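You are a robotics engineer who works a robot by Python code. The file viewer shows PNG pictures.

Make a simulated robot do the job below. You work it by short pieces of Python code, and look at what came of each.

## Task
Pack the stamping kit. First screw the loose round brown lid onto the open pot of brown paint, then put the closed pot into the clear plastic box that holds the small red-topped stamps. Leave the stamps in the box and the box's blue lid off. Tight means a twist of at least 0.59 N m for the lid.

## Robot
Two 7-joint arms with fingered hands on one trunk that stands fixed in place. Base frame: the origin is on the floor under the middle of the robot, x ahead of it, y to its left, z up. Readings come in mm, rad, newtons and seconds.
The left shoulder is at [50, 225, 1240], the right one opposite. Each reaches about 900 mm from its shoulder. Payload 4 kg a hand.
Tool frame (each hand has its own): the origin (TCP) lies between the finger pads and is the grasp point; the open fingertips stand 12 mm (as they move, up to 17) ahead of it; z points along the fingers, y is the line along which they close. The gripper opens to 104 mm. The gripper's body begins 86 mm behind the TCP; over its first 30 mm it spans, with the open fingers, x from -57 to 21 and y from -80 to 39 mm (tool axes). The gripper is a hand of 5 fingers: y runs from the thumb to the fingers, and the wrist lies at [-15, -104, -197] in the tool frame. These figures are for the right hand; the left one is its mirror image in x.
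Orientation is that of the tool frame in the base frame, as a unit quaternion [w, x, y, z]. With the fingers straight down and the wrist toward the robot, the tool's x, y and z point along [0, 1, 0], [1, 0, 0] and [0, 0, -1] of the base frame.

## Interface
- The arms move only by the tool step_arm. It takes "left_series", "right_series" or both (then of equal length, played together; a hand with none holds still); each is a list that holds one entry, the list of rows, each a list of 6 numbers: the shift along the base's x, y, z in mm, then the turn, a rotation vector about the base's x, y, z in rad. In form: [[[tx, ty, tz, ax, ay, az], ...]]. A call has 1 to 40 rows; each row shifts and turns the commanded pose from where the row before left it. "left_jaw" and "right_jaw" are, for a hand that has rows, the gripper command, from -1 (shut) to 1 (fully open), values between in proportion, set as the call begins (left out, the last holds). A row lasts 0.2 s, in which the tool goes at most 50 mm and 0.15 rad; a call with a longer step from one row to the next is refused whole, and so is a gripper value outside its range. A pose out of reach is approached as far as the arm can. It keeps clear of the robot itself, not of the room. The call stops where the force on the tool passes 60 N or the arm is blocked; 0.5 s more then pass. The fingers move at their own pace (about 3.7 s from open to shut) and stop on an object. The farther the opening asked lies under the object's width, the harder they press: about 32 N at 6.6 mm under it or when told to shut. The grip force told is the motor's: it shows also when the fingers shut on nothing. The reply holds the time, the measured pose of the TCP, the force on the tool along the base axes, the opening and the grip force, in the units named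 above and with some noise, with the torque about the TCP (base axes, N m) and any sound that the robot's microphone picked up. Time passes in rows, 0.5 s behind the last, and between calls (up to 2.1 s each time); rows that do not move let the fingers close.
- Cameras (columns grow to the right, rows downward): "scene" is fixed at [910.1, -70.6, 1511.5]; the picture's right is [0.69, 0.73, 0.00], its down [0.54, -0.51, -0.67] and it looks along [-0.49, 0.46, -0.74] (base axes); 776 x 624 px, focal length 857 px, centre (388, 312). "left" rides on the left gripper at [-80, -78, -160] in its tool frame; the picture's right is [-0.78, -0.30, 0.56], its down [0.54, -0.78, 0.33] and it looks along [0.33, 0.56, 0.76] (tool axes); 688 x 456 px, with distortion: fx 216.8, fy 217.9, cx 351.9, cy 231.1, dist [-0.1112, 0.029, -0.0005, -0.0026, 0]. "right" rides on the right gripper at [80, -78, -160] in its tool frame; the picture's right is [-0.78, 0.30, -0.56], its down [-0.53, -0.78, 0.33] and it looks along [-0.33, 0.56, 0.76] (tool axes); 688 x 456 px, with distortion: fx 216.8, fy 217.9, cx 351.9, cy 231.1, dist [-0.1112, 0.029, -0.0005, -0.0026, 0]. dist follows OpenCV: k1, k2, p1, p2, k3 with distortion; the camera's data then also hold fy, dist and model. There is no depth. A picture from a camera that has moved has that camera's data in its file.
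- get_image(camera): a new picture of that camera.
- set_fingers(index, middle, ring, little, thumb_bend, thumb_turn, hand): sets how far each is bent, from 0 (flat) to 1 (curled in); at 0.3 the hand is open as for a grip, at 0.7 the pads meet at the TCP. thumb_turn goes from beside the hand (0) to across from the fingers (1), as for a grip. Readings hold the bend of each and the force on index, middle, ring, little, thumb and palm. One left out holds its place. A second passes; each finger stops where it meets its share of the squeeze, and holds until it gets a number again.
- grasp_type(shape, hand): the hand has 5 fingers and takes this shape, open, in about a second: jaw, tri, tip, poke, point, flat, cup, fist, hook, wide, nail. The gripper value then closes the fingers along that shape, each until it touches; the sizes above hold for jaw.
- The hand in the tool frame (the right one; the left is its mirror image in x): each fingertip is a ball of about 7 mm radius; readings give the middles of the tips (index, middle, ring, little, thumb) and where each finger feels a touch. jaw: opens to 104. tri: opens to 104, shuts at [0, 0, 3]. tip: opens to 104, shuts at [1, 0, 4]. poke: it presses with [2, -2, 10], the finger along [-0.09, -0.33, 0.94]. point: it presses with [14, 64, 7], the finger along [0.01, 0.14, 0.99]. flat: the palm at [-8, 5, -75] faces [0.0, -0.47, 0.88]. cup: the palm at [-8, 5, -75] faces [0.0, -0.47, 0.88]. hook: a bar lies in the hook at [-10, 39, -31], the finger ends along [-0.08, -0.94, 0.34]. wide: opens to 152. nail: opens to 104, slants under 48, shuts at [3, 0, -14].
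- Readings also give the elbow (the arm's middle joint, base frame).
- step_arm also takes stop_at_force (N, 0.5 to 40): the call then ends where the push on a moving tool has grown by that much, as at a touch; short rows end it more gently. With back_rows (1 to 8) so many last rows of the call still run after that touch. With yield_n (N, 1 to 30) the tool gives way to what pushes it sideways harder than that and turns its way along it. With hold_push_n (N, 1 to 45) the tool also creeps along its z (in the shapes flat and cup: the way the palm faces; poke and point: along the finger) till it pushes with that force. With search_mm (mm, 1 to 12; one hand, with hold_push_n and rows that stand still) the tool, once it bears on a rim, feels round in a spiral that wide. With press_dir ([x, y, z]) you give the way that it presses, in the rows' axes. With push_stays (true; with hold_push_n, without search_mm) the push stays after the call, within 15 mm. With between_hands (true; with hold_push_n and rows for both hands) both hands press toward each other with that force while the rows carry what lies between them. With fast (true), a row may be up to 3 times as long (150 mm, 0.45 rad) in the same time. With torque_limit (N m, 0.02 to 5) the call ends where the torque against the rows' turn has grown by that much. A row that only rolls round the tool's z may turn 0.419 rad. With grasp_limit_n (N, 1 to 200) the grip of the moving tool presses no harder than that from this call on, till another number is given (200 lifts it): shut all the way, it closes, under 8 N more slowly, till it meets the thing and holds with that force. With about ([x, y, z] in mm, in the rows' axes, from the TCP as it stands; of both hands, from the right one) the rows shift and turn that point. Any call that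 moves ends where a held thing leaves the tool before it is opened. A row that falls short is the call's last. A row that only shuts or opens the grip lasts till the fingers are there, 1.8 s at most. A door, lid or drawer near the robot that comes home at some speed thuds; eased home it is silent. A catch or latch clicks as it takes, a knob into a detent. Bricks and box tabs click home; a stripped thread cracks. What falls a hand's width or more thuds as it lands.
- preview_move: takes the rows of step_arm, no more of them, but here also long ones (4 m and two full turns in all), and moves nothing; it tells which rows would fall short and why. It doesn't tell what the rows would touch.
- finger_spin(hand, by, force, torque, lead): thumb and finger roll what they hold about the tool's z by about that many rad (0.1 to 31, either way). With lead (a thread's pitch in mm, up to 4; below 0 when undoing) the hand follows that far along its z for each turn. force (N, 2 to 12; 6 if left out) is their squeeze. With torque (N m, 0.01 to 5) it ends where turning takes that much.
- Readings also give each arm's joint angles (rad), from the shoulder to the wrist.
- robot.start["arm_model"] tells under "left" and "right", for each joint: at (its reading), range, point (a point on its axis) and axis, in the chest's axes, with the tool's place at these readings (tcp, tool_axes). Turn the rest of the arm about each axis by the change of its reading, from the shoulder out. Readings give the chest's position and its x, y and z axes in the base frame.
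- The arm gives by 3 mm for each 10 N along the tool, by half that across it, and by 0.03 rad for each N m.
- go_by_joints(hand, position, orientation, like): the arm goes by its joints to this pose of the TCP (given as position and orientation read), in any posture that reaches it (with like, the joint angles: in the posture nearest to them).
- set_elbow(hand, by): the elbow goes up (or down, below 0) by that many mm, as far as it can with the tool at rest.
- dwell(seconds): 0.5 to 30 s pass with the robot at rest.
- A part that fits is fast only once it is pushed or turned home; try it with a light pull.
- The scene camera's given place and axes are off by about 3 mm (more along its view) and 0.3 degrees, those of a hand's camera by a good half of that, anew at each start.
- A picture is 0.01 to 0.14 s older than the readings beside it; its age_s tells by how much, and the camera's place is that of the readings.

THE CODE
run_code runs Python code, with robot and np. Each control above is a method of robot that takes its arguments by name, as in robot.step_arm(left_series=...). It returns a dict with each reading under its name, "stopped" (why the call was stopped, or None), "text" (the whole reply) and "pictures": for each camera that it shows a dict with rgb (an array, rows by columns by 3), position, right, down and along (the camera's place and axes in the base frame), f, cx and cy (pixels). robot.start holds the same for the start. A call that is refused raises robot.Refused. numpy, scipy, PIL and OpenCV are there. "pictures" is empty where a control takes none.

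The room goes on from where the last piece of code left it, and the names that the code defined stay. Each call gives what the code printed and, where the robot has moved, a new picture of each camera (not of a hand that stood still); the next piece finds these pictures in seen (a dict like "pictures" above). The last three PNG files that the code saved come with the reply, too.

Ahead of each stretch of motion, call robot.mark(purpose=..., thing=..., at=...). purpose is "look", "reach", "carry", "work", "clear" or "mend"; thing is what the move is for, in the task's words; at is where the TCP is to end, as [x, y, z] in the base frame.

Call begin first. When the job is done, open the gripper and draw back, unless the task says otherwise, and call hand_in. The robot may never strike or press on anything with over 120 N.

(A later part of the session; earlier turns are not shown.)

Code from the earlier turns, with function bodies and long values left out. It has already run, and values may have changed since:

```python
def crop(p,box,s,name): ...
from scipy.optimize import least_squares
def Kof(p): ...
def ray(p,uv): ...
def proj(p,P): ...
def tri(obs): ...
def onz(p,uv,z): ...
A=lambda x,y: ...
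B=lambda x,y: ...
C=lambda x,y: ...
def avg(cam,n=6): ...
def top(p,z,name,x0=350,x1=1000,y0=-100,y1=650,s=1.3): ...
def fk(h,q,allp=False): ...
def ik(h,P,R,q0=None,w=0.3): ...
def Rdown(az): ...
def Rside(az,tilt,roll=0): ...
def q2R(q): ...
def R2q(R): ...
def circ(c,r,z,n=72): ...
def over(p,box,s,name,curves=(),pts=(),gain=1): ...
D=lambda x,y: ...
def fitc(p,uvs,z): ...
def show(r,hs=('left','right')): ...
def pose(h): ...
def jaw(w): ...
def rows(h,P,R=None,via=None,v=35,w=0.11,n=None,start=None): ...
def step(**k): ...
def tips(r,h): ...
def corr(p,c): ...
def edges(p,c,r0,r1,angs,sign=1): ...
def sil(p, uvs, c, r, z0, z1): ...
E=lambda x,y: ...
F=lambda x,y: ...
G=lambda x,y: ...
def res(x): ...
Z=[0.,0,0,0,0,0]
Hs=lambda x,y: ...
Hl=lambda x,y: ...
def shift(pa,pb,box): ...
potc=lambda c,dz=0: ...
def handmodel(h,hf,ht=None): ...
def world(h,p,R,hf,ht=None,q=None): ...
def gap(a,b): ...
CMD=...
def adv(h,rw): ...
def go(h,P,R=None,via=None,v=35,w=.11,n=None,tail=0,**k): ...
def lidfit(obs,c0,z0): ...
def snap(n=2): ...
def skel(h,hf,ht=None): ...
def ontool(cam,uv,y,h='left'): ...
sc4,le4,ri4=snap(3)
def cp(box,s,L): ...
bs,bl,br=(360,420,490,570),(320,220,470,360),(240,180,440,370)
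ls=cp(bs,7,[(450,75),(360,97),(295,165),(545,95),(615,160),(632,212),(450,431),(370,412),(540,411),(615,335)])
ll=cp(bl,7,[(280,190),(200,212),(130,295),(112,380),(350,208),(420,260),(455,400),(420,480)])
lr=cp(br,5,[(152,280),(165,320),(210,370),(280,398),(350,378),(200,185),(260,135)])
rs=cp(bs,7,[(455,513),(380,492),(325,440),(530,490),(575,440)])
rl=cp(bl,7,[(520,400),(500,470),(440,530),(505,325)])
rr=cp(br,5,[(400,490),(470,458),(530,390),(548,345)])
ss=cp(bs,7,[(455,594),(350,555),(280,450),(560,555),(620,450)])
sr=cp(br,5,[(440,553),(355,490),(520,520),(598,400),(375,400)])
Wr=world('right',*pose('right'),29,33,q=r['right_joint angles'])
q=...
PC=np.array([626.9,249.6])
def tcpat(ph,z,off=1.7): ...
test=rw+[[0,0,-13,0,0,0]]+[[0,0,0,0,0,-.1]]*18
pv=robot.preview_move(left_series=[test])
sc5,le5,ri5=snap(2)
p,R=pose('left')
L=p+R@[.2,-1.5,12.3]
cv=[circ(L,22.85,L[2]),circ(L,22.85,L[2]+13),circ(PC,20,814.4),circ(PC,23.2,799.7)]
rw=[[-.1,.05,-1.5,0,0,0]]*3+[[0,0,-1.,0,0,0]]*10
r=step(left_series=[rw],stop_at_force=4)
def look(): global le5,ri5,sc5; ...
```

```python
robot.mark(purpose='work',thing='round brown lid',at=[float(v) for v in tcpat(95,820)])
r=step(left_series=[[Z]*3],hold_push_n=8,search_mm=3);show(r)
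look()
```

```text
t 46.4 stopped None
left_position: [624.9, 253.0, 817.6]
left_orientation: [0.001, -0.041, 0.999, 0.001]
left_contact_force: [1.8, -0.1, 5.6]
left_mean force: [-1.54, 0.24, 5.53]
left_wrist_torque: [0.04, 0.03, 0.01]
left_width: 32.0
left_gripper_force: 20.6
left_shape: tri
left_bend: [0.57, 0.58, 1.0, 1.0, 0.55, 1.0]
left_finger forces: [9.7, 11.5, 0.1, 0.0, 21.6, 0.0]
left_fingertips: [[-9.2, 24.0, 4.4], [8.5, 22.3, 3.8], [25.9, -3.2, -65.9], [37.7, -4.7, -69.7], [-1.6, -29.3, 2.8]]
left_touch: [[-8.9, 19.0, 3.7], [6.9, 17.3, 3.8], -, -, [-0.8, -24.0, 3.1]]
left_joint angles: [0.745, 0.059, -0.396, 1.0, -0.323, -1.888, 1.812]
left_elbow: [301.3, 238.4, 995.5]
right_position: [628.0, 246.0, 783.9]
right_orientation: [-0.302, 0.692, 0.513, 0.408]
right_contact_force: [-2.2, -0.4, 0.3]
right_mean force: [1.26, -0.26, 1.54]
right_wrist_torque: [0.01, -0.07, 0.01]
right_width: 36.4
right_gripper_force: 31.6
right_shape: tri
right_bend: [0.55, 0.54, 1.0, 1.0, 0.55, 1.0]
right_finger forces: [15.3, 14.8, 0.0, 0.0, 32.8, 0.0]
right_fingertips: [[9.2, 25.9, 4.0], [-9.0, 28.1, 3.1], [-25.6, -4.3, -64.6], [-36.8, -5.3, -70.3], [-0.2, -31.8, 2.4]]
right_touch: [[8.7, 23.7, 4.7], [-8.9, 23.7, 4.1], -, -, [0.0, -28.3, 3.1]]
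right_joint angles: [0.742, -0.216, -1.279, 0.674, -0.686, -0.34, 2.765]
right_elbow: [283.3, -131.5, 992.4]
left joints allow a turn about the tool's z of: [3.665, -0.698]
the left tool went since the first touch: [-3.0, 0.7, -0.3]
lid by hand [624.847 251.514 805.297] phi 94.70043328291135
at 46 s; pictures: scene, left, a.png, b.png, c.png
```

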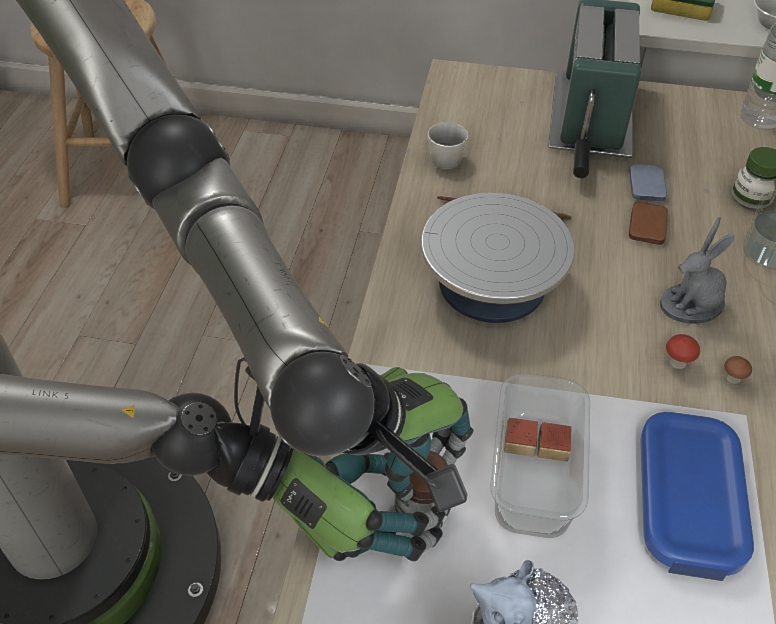

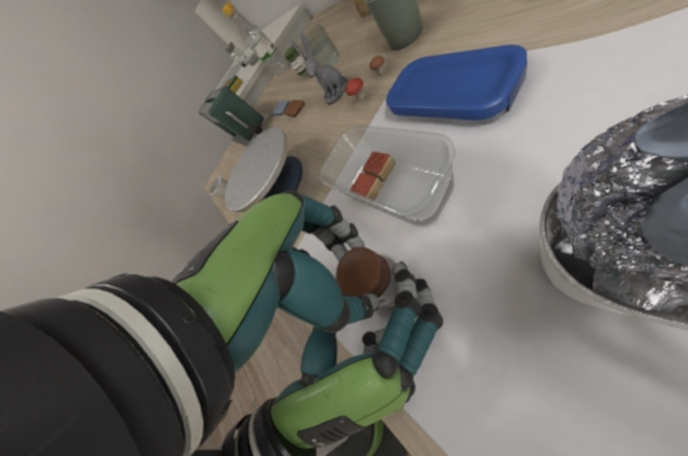

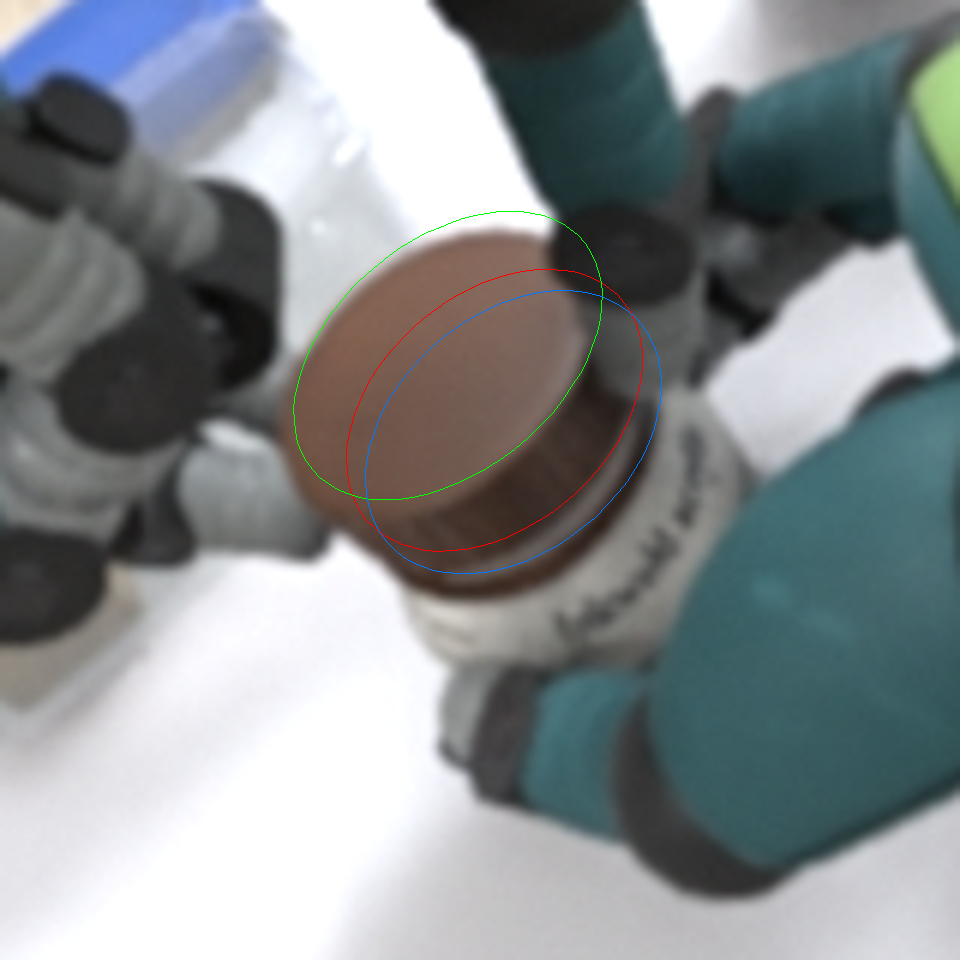

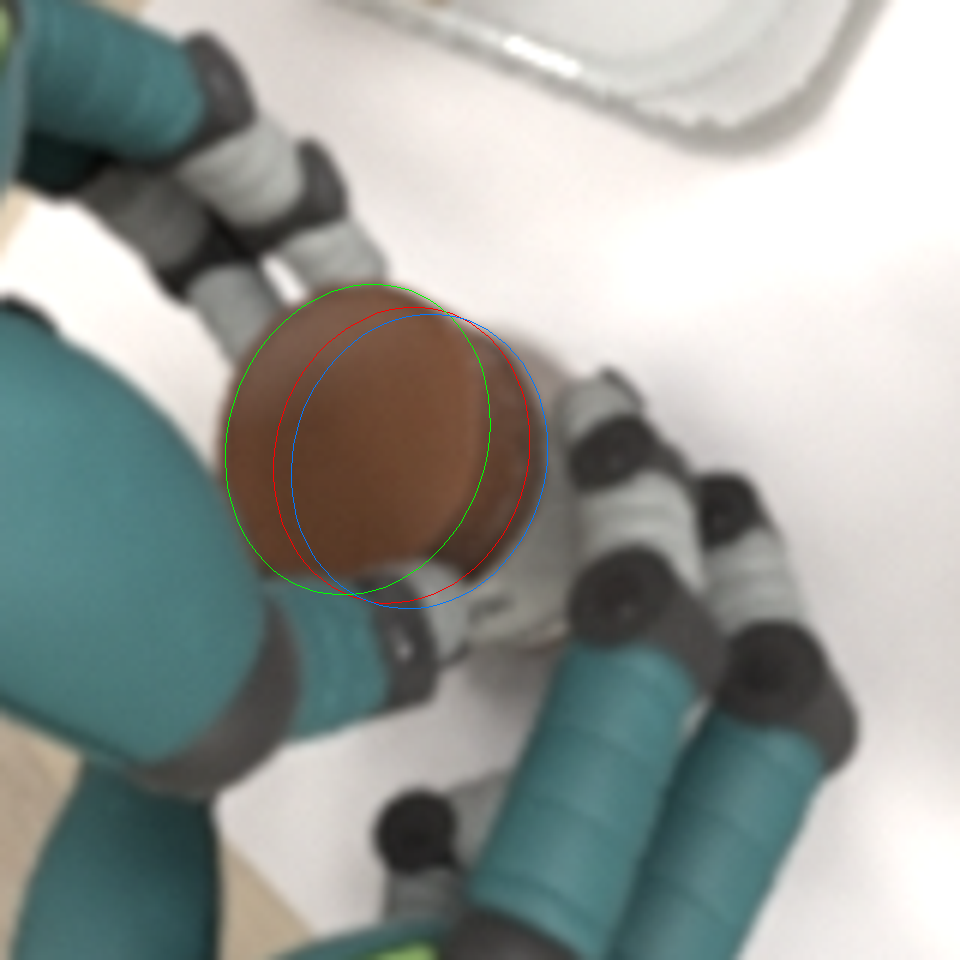

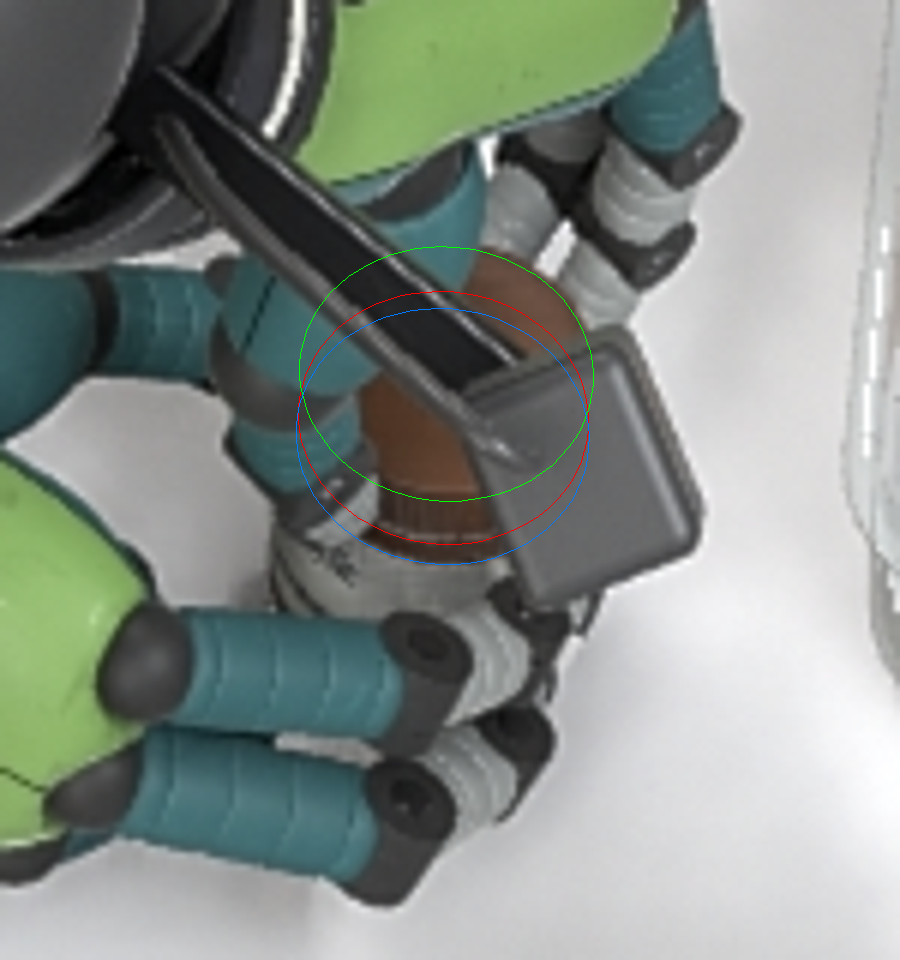

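```python
p,R=pose('left')
rw=[[1.3,-.6,0,0,0,0],[1.1,-.4,0,0,0,-.05]]+[[0,0,0,0,0,-.13]]*11+[[0,0,0,0,0,-.07]]
r=step(left_series=[rw],hold_push_n=5,torque_limit=0.45,about=[float(v) for v in -1.7*R[:,1]]);show(r)
look()
```

```text
t 49.6 stopped None
left_position: [629.6, 250.6, 816.5]
left_orientation: [0.003, 0.667, 0.745, 0.002]
left_contact_force: [0.9, 1.5, 3.4]
left_wrist_torque: [-0.03, 0.0, 0.04]
left_width: 32.0
left_gripper_force: 20.8
left_shape: tri
left_bend: [0.57, 0.58, 1.0, 1.0, 0.55, 1.0]
left_finger forces: [9.8, 12.6, 0.1, 0.1, 21.0, 0.0]
left_fingertips: [[-9.2, 24.0, 4.4], [8.5, 22.3, 3.8], [25.9, -3.2, -65.9], [37.7, -4.7, -69.7], [-0.7, -28.8, 2.7]]
left_touch: [[-8.6, 18.9, 3.5], [8.4, 18.9, 3.9], -, -, [-0.6, -23.7, 2.8]]
left_joint angles: [0.518, 0.492, -0.538, 1.501, 0.311, -1.178, 0.592]
left_elbow: [222.3, 381.1, 974.3]
right_position: [627.8, 246.5, 783.8]
right_orientation: [-0.301, 0.692, 0.513, 0.409]
right_contact_force: [-0.5, -2.3, 0.2]
right_wrist_torque: [0.01, -0.11, -0.04]
right_width: 36.1
right_gripper_force: 31.7
right_shape: tri
right_bend: [0.55, 0.54, 1.0, 1.0, 0.55, 1.0]
right_finger forces: [16.7, 14.9, 0.0, 0.0, 32.0, 0.0]
right_fingertips: [[9.2, 25.9, 4.0], [-9.0, 28.1, 3.1], [-25.6, -4.3, -64.6], [-36.8, -5.3, -70.3], [0.7, -32.0, 2.2]]
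right_touch: [[7.6, 22.8, 5.2], [-9.6, 23.7, 4.1], -, -, [1.1, -28.0, 2.8]]
right_joint angles: [0.742, -0.216, -1.278, 0.674, -0.689, -0.342, 2.766]
right_elbow: [283.3, -131.5, 992.4]
left joints allow a turn about the tool's z of: [1.92, -2.094]
lid by hand [628.175 250.621 804.189] phi 6.324061988360465
at 50 s; pictures: scene, left, a.png, b.png, c.png
```

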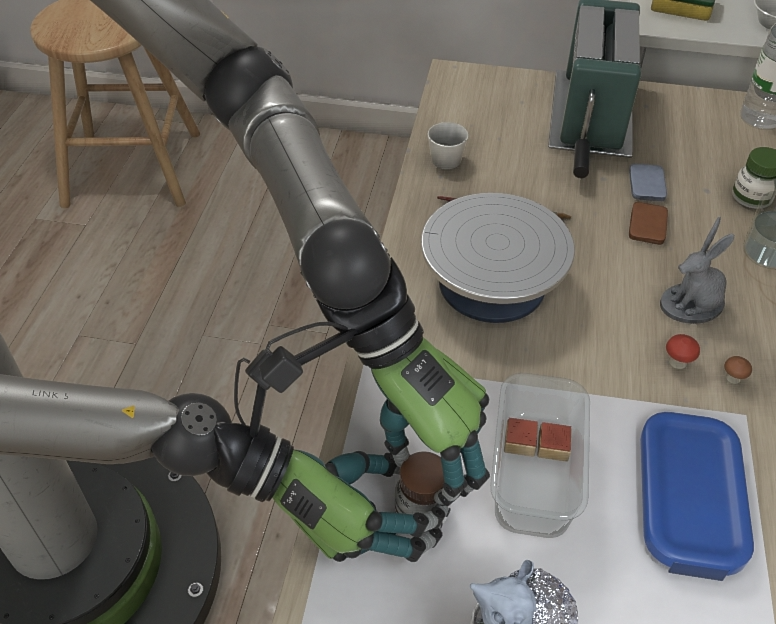

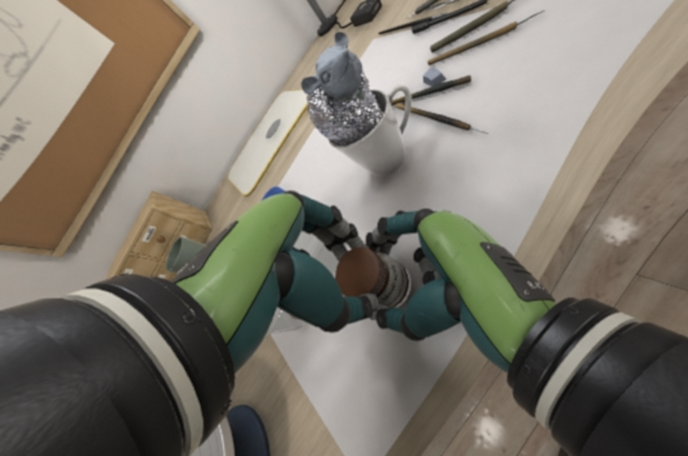

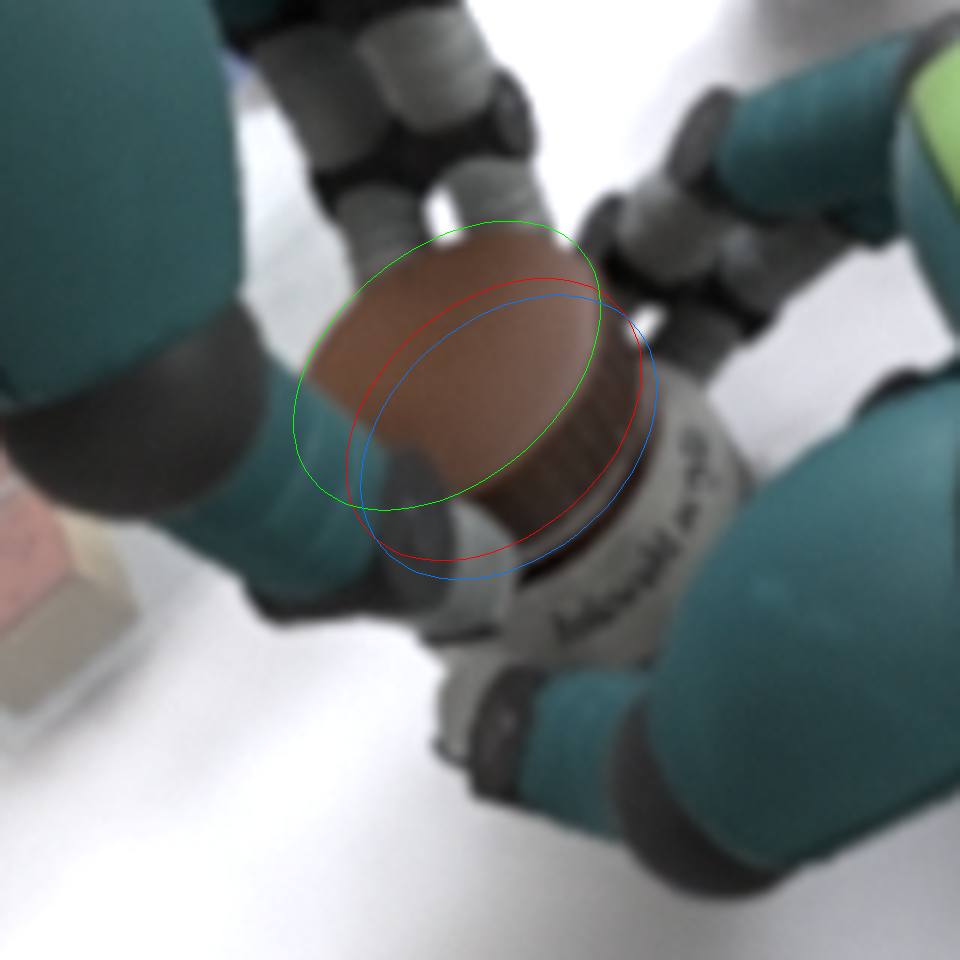

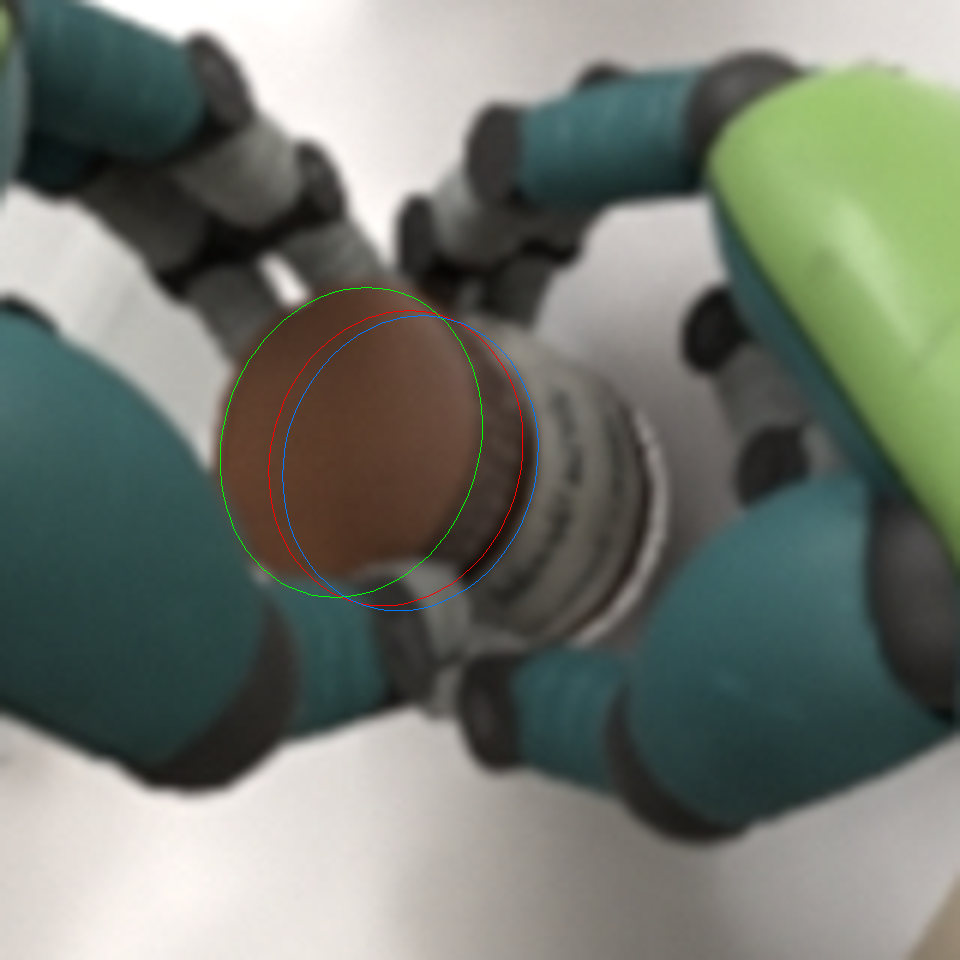

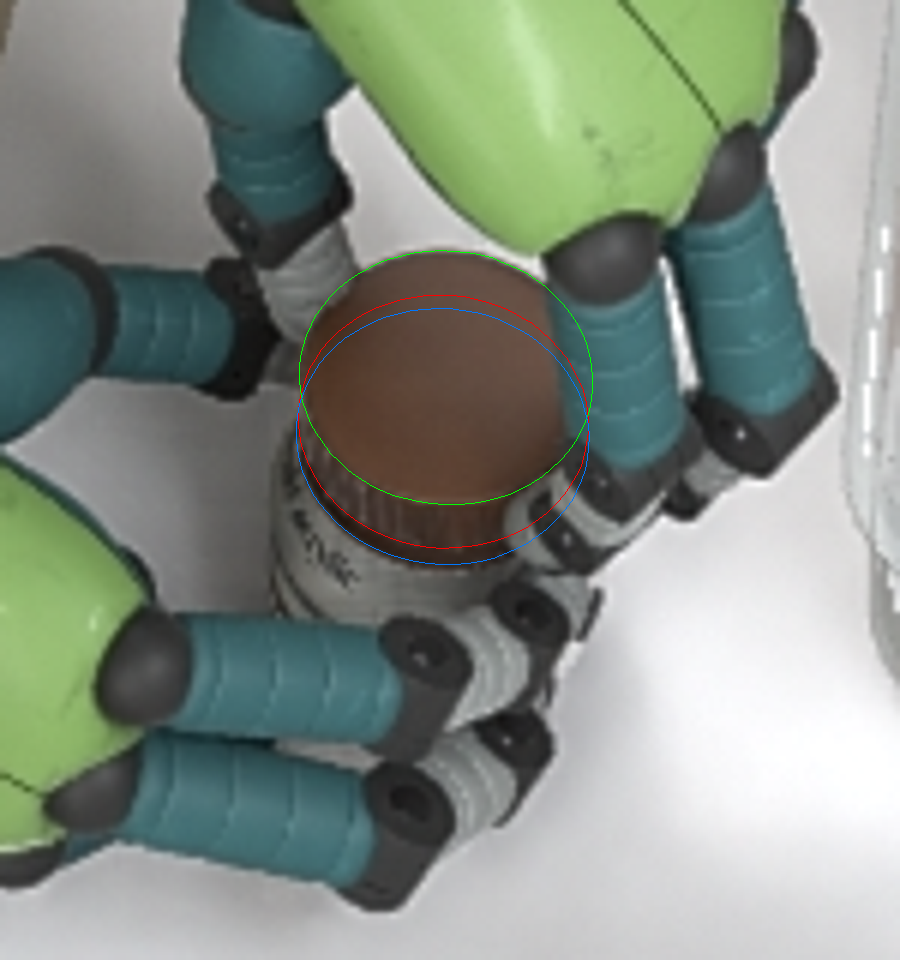

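```python
def phi(): R=pose('left')[1];return np.degrees(np.arctan2(R[1,1],R[0,1]))
def brief(r,tag=''):
    print(tag,'t',r['t'],'stop',r['stopped'],'p',r['left_position'],'phi %.1f'%phi(),'F',r['left_contact_force'],'T',r['left_wrist_torque'],'w',r['left_width'],r['left_finger forces'],'| R F',r['right_contact_force'],'T',r['right_wrist_torque'],r['right_finger forces'])
    for l in r['text'].split('\n'):
        if not l.startswith(('left','right','chest','t:','stopped')): print('   >>',l)
def turnrows(a,m=.14):
    n=int(np.ceil(abs(a)/m))+1;w=np.ones(n);w[0]=w[-1]=.5;return [[0,0,0,0,0,float(a*x/w.sum())] for x in w]
def ab(): return [float(v) for v in -1.7*pose('left')[1][:,1]]
def regrip(to=95,dz=1.2,dxy=(0,0),lim=30):
    rw=[[dxy[0],dxy[1],dz,0,0,0]]+[Z]*3+turnrows(np.radians(to-phi()))
    r=step(left_series=[rw],left_jaw=jaw(55),about=ab());brief(r,'back');assert not r['stopped']
    r=step(left_series=[[Z]],left_jaw=-1,grasp_limit_n=lim);brief(r,'grip');print(r.get('left_touch'));return r
r=regrip(dxy=(0,-.3))
assert r['left_finger forces'][4]>10
r=step(left_series=[turnrows(np.radians(6-phi()),.12)],hold_push_n=4,torque_limit=0.5,about=ab());brief(r,'turn')
look()
```

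```text
back t 53.3 stop None p [626.4, 250.0, 815.8] phi 94.7 F [0.2, 0.2, 0.5] T [0.0, 0.02, 0.03] w 56.3 [0.0, 0.0, 0.1, 0.0, 0.1, 0.1] | R F [0.4, -0.8, 0.1] T [0.0, -0.01, -0.02] [16.0, 15.2, 0.0, 0.0, 32.1, 0.0]
grip t 54.8 stop None p [626.5, 250.0, 815.5] phi 94.7 F [0.6, 0.4, 0.1] T [0.0, -0.04, 0.03] w 34.4 [14.2, 11.4, 0.1, 0.1, 24.9, 0.0] | R F [-1.7, -0.2, 1.4] T [0.01, -0.01, -0.02] [16.0, 15.2, 0.1, 0.0, 32.3, 0.0]
[[-8.2, 21.8, 4.2], [6.3, 20.5, 3.2], None, None, [-0.4, -22.7, 3.0]]
turn t 58.0 stop None p [627.2, 247.5, 814.8] phi 6.2 F [-2.6, 1.5, 3.6] T [-0.05, 0.07, 0.02] w 32.0 [14.6, 14.5, 0.1, 0.1, 30.0, 0.0] | R F [1.4, -1.9, 1.5] T [0.02, -0.09, -0.06] [19.1, 16.1, 0.0, 0.0, 32.1, 0.0]
lid by hand [625.683 247.607 802.501] phi 6.161822561721383
at 58 s; pictures: scene, a.png, b.png, c.png
```

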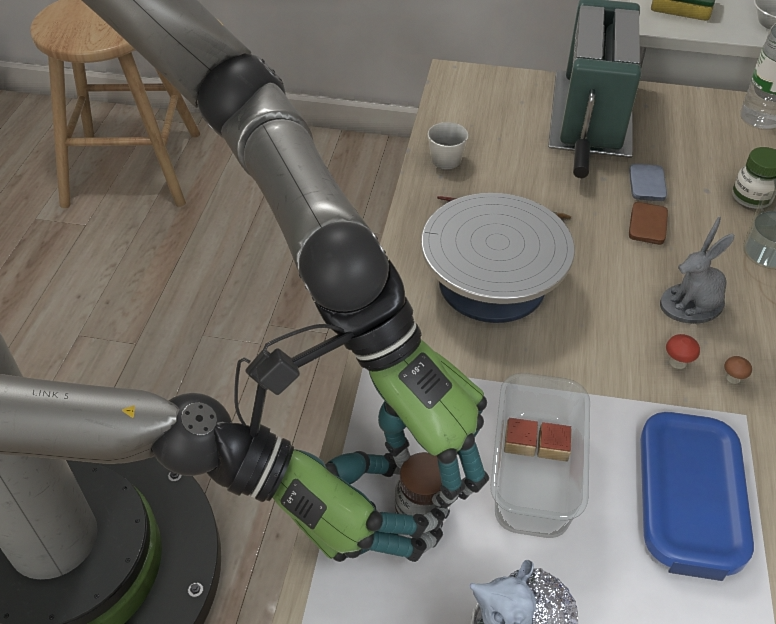

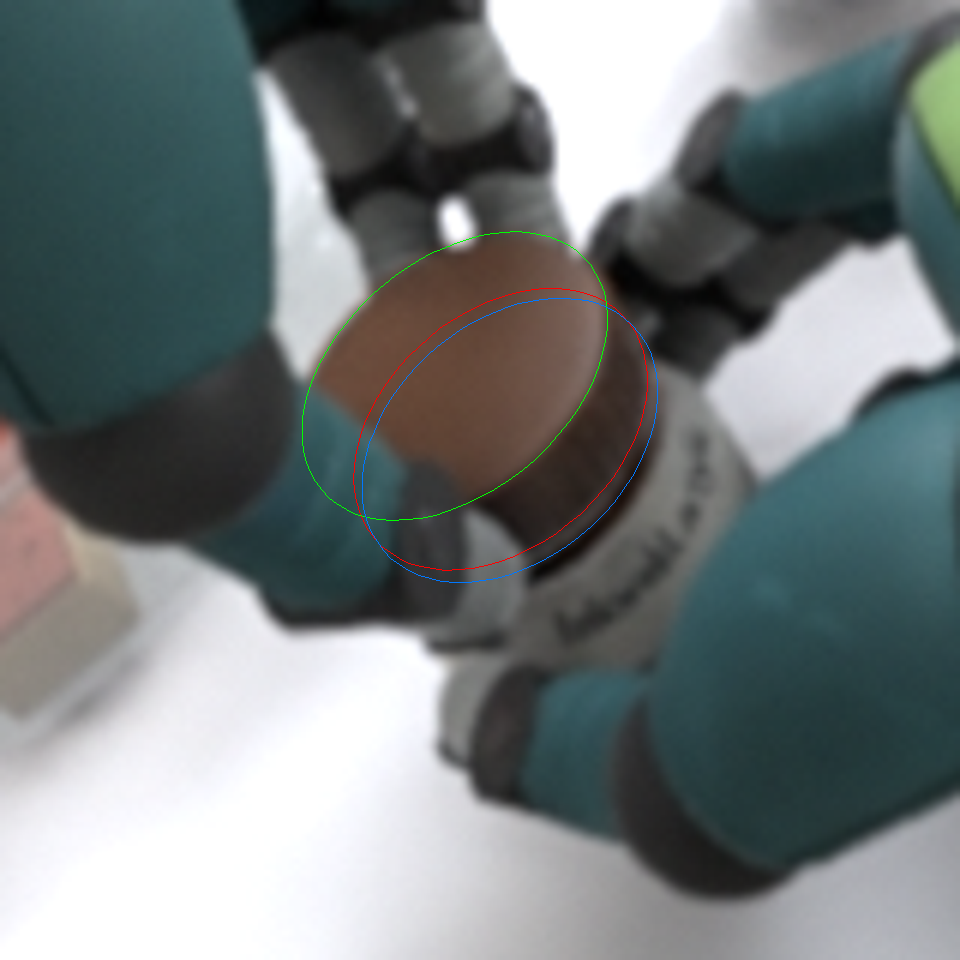

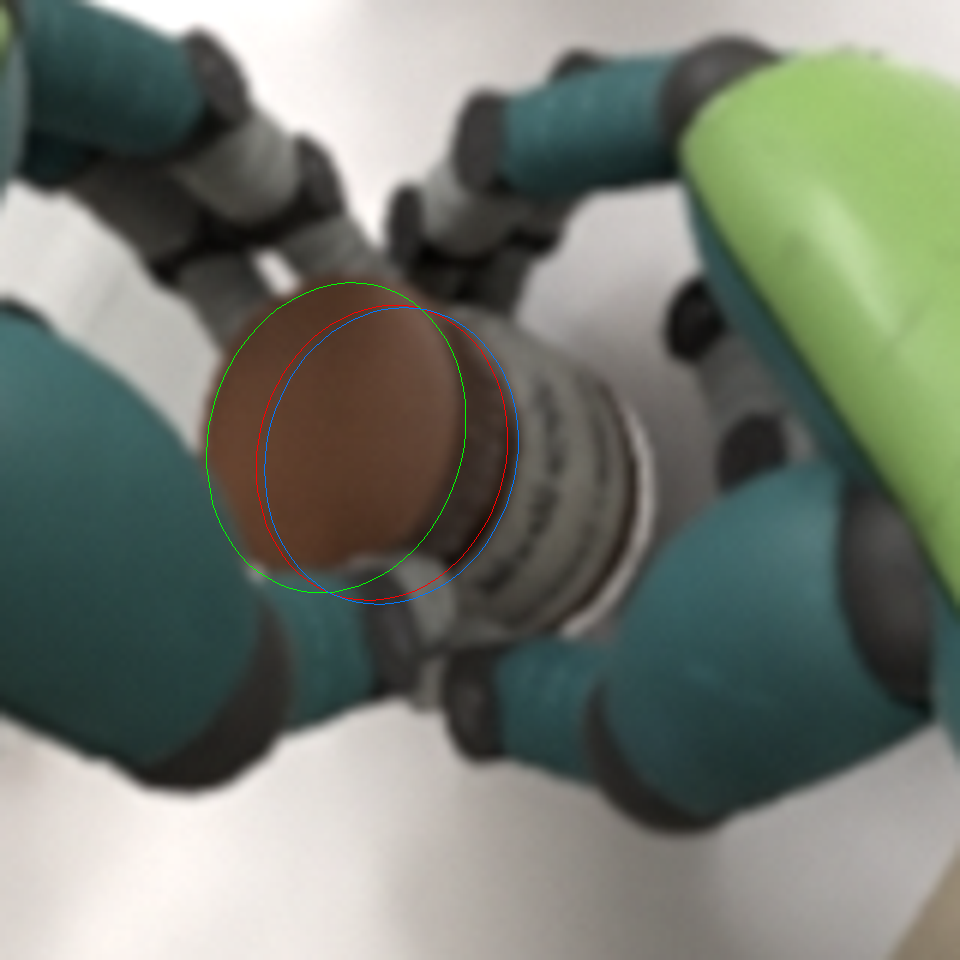

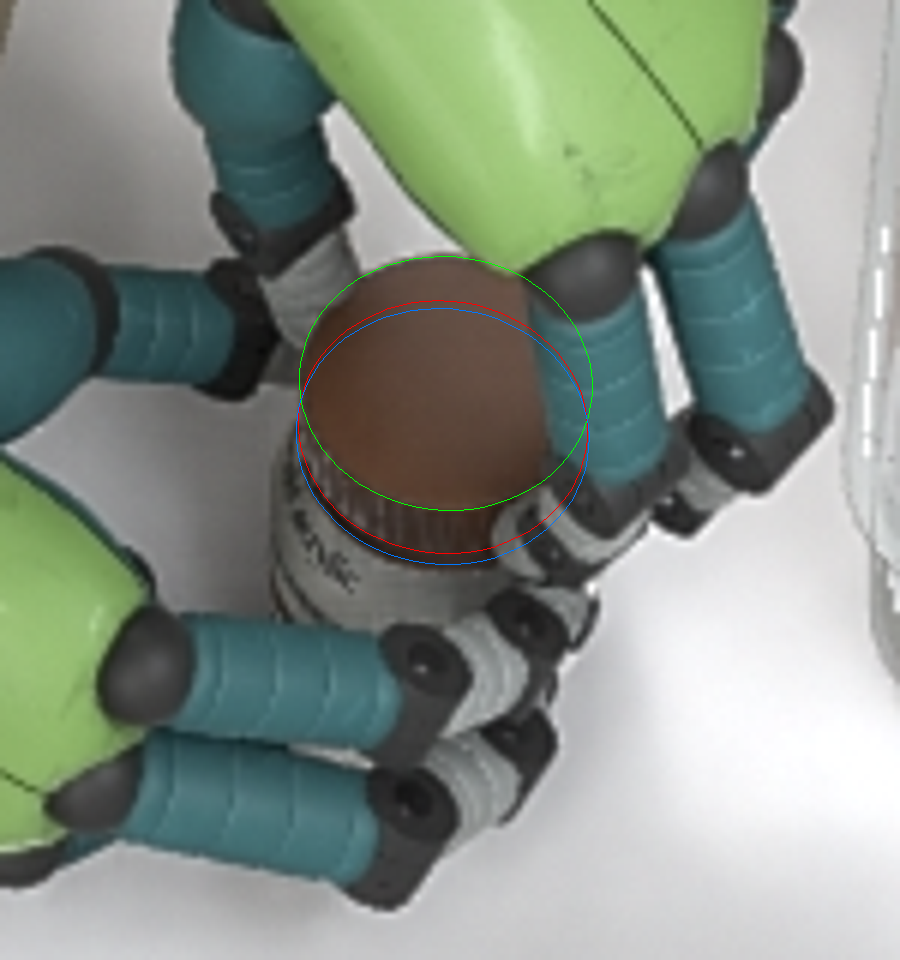

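```python
r=regrip(dxy=(1.2,1.2),dz=2.2)
assert r['left_finger forces'][4]>10
r=step(left_series=[turnrows(np.radians(6-phi()),.1)],hold_push_n=4,torque_limit=0.55,about=ab());brief(r,'turn')
look()
```

```text
back t 61.8 stop None p [627.8, 251.3, 815.4] phi 94.7 F [-0.7, -0.2, -0.7] T [0.02, -0.03, -0.03] w 54.8 [0.0, 0.0, 0.0, 0.0, 0.1, 0.0] | R F [-0.4, 0.4, 2.3] T [0.06, -0.04, 0.0] [17.3, 16.8, 0.0, 0.0, 32.9, 0.1]
grip t 63.3 stop None p [628.1, 250.9, 815.1] phi 94.5 F [0.2, -0.6, -0.1] T [-0.05, -0.01, -0.03] w 32.9 [14.5, 14.6, 0.0, 0.1, 28.8, 0.1] | R F [-0.1, -0.1, 1.5] T [0.01, -0.03, 0.01] [16.4, 16.6, 0.0, 0.0, 32.8, 0.0]
[[-6.6, 20.9, 4.4], [8.2, 21.2, 4.0], None, None, [0.8, -22.1, 3.3]]
turn t 67.3 stop None p [629.7, 251.3, 813.3] phi 7.1 F [-1.1, 1.0, 4.0] T [-0.03, 0.07, 0.45] w 31.9 [14.9, 16.9, 0.0, 0.1, 31.0, 0.0] | R F [1.7, -1.1, 1.1] T [0.02, -0.13, -0.5] [19.2, 16.1, 0.1, 0.1, 32.1, 0.1]
lid by hand [628.224 251.28  800.996] phi 7.132685839164201
at 67 s; pictures: scene, a.png, b.png, c.png
```

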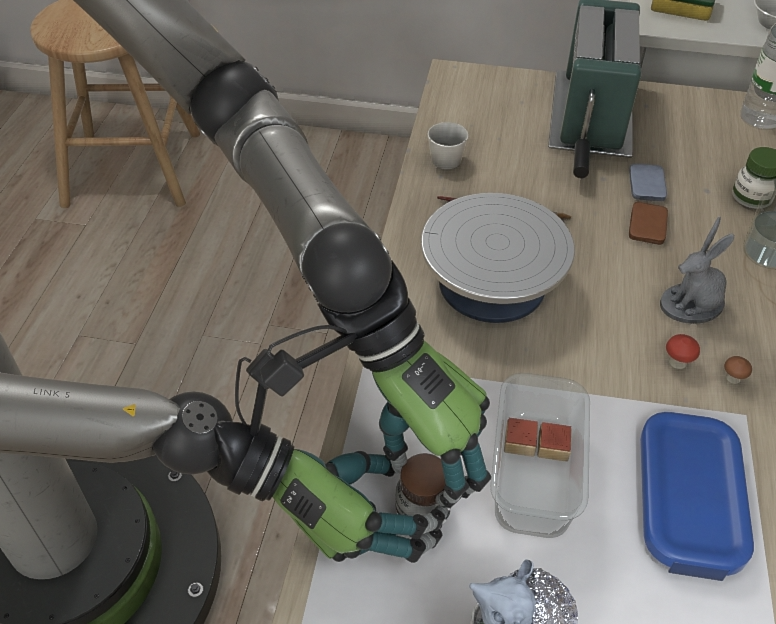

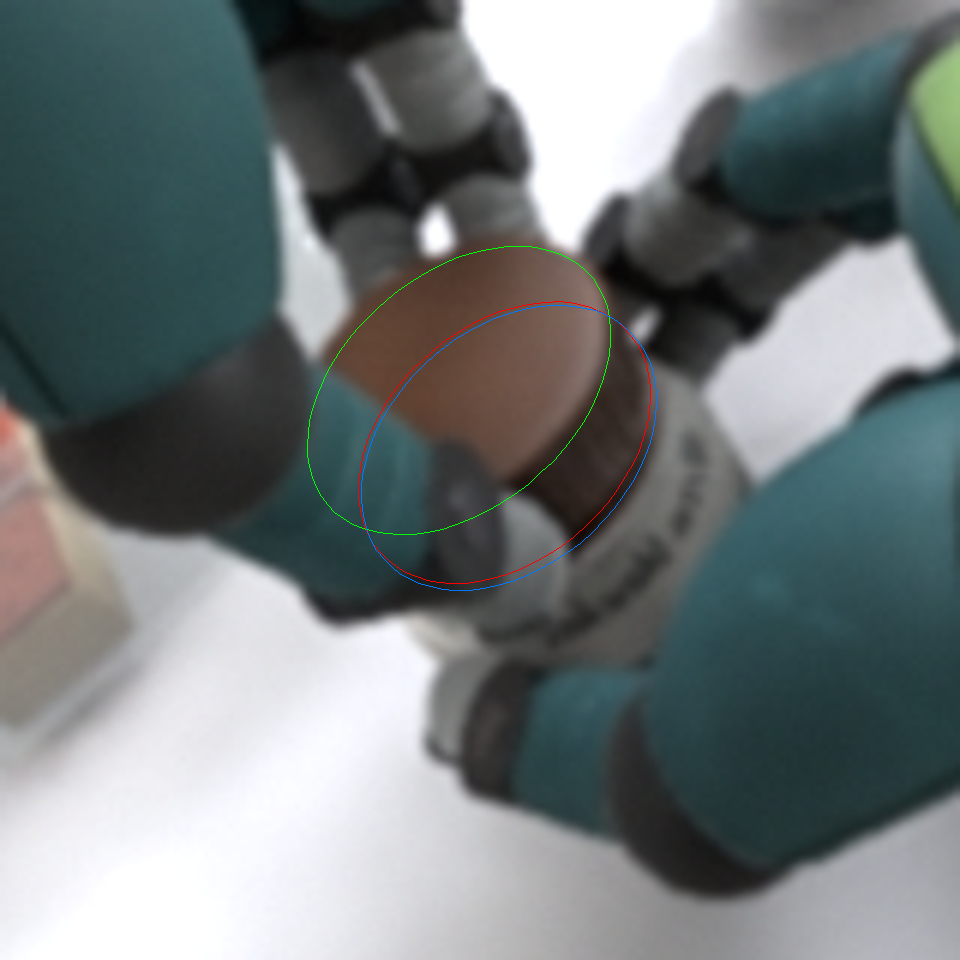

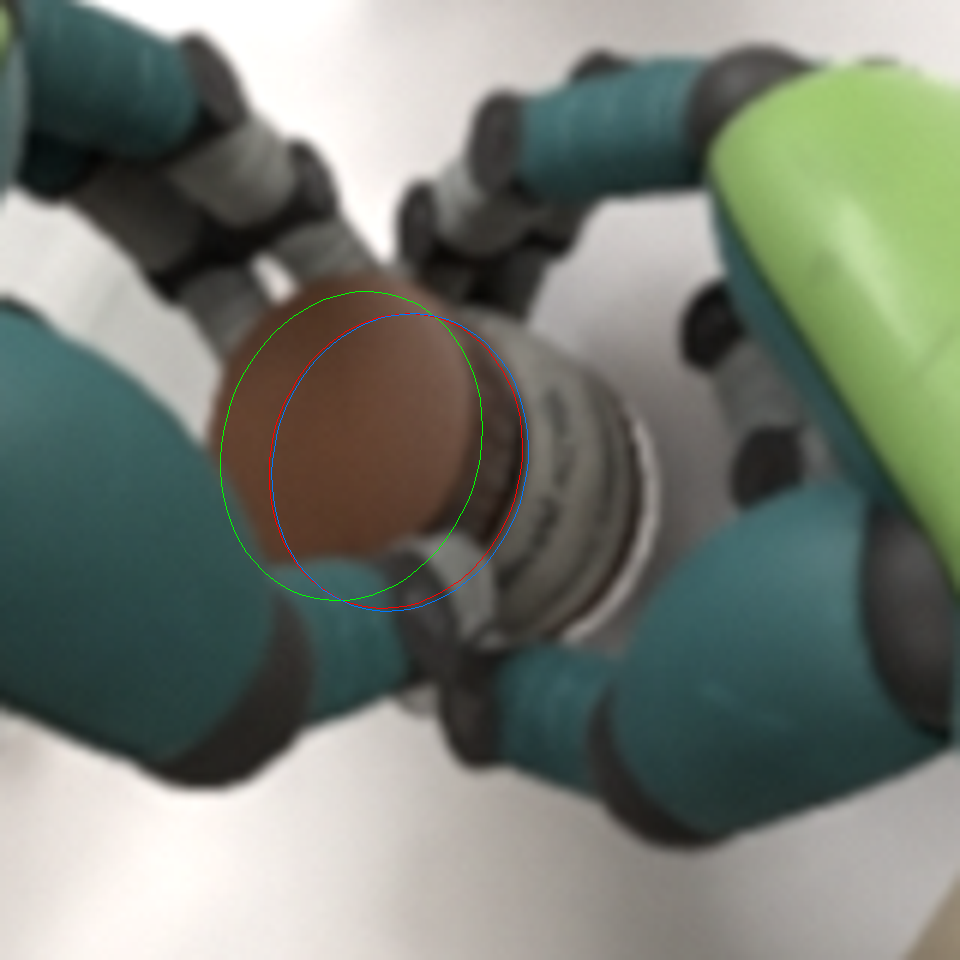

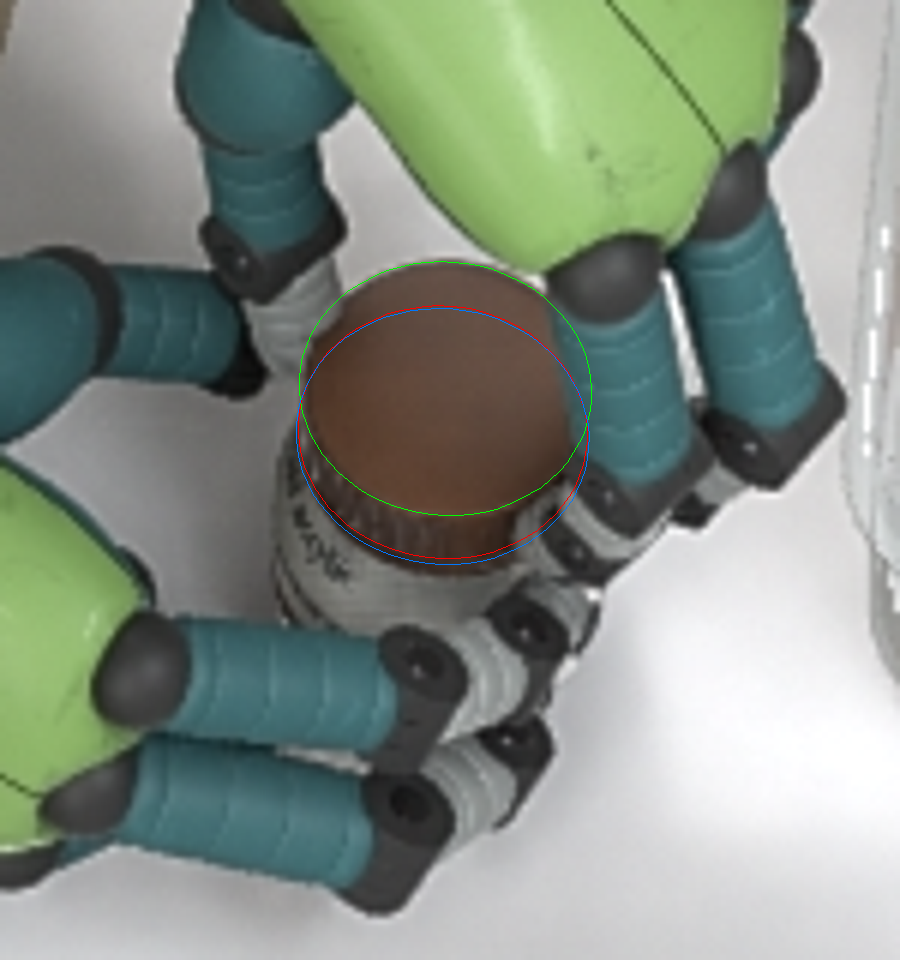

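```python
print(r['left_touch'],r['right_touch'],r['left_fingertips'])
r=regrip(to=85,dxy=(-.4,-.8),dz=2.6,lim=200)
assert r['left_finger forces'][4]>10
r=step(left_series=[[[0,0,0,0,0,-.04]]*16],hold_push_n=3,torque_limit=0.75,about=ab());brief(r,'turn')
print(r['left_touch'],r['right_touch'],r['left_fingertips'])
look()
```

```text
[[-7.3, 20.5, 3.3], [8.3, 19.4, 3.1], None, None, [-4.7, -23.3, 2.8]] [[6.2, 23.5, 4.7], [-7.8, 22.9, 3.6], None, None, [1.5, -27.7, 3.3]] [[-7.1, 23.9, 4.0], [9.3, 21.3, 2.4], [25.5, -4.4, -64.6], [37.2, -4.7, -70.8], [-4.9, -28.3, 2.9]]
back t 70.7 stop None p [628.8, 250.6, 814.8] phi 84.3 F [-0.2, 0.1, 0.5] T [-0.01, 0.01, 0.07] w 55.9 [0.0, 0.1, 0.0, 0.0, 0.0, 0.0] | R F [0.6, 0.5, 0.1] T [0.0, 0.01, 0.02] [15.5, 15.5, 0.0, 0.0, 32.2, 0.0]
grip t 72.2 stop None p [629.0, 250.6, 814.6] phi 84.2 F [1.4, 0.9, -1.0] T [0.0, -0.02, -0.01] w 34.4 [10.4, 10.9, 0.0, 0.0, 20.3, 0.1] | R F [-0.8, -1.1, -0.2] T [-0.01, -0.04, 0.02] [15.2, 15.3, 0.0, 0.0, 32.4, 0.0]
[[-7.2, 20.7, 4.2], [8.0, 21.0, 3.4], None, None, [0.0, -22.3, 3.2]]
turn t 77.0 stop stopped in row 13 (left hand): the torque grew by the amount asked; the commanded pose is now the measured one p [626.5, 250.9, 814.5] phi 59.4 F [-0.5, 0.1, 0.3] T [0.01, -0.03, 0.67] w 31.2 [12.9, 19.2, 0.0, 0.1, 30.3, 0.1] | R F [0.0, 0.0, -0.2] T [0.0, 0.01, -0.67] [16.9, 17.1, 0.1, 0.1, 34.8, 0.0]
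[[-7.8, 21.1, 4.4], [9.4, 20.8, 3.8], None, None, [-2.1, -22.5, 3.0]] [[7.5, 22.6, 3.8], [-8.1, 22.7, 4.6], None, None, [-0.8, -29.4, 2.3]] [[-9.3, 24.8, 3.3], [11.4, 24.0, 3.1], [24.8, -5.3, -64.8], [36.9, -6.7, -70.0], [-2.2, -26.2, 3.3]]
lid by hand [625.559 249.789 802.193] phi 59.36856772297166
at 77 s; pictures: scene, left, a.png, b.png, c.png
```

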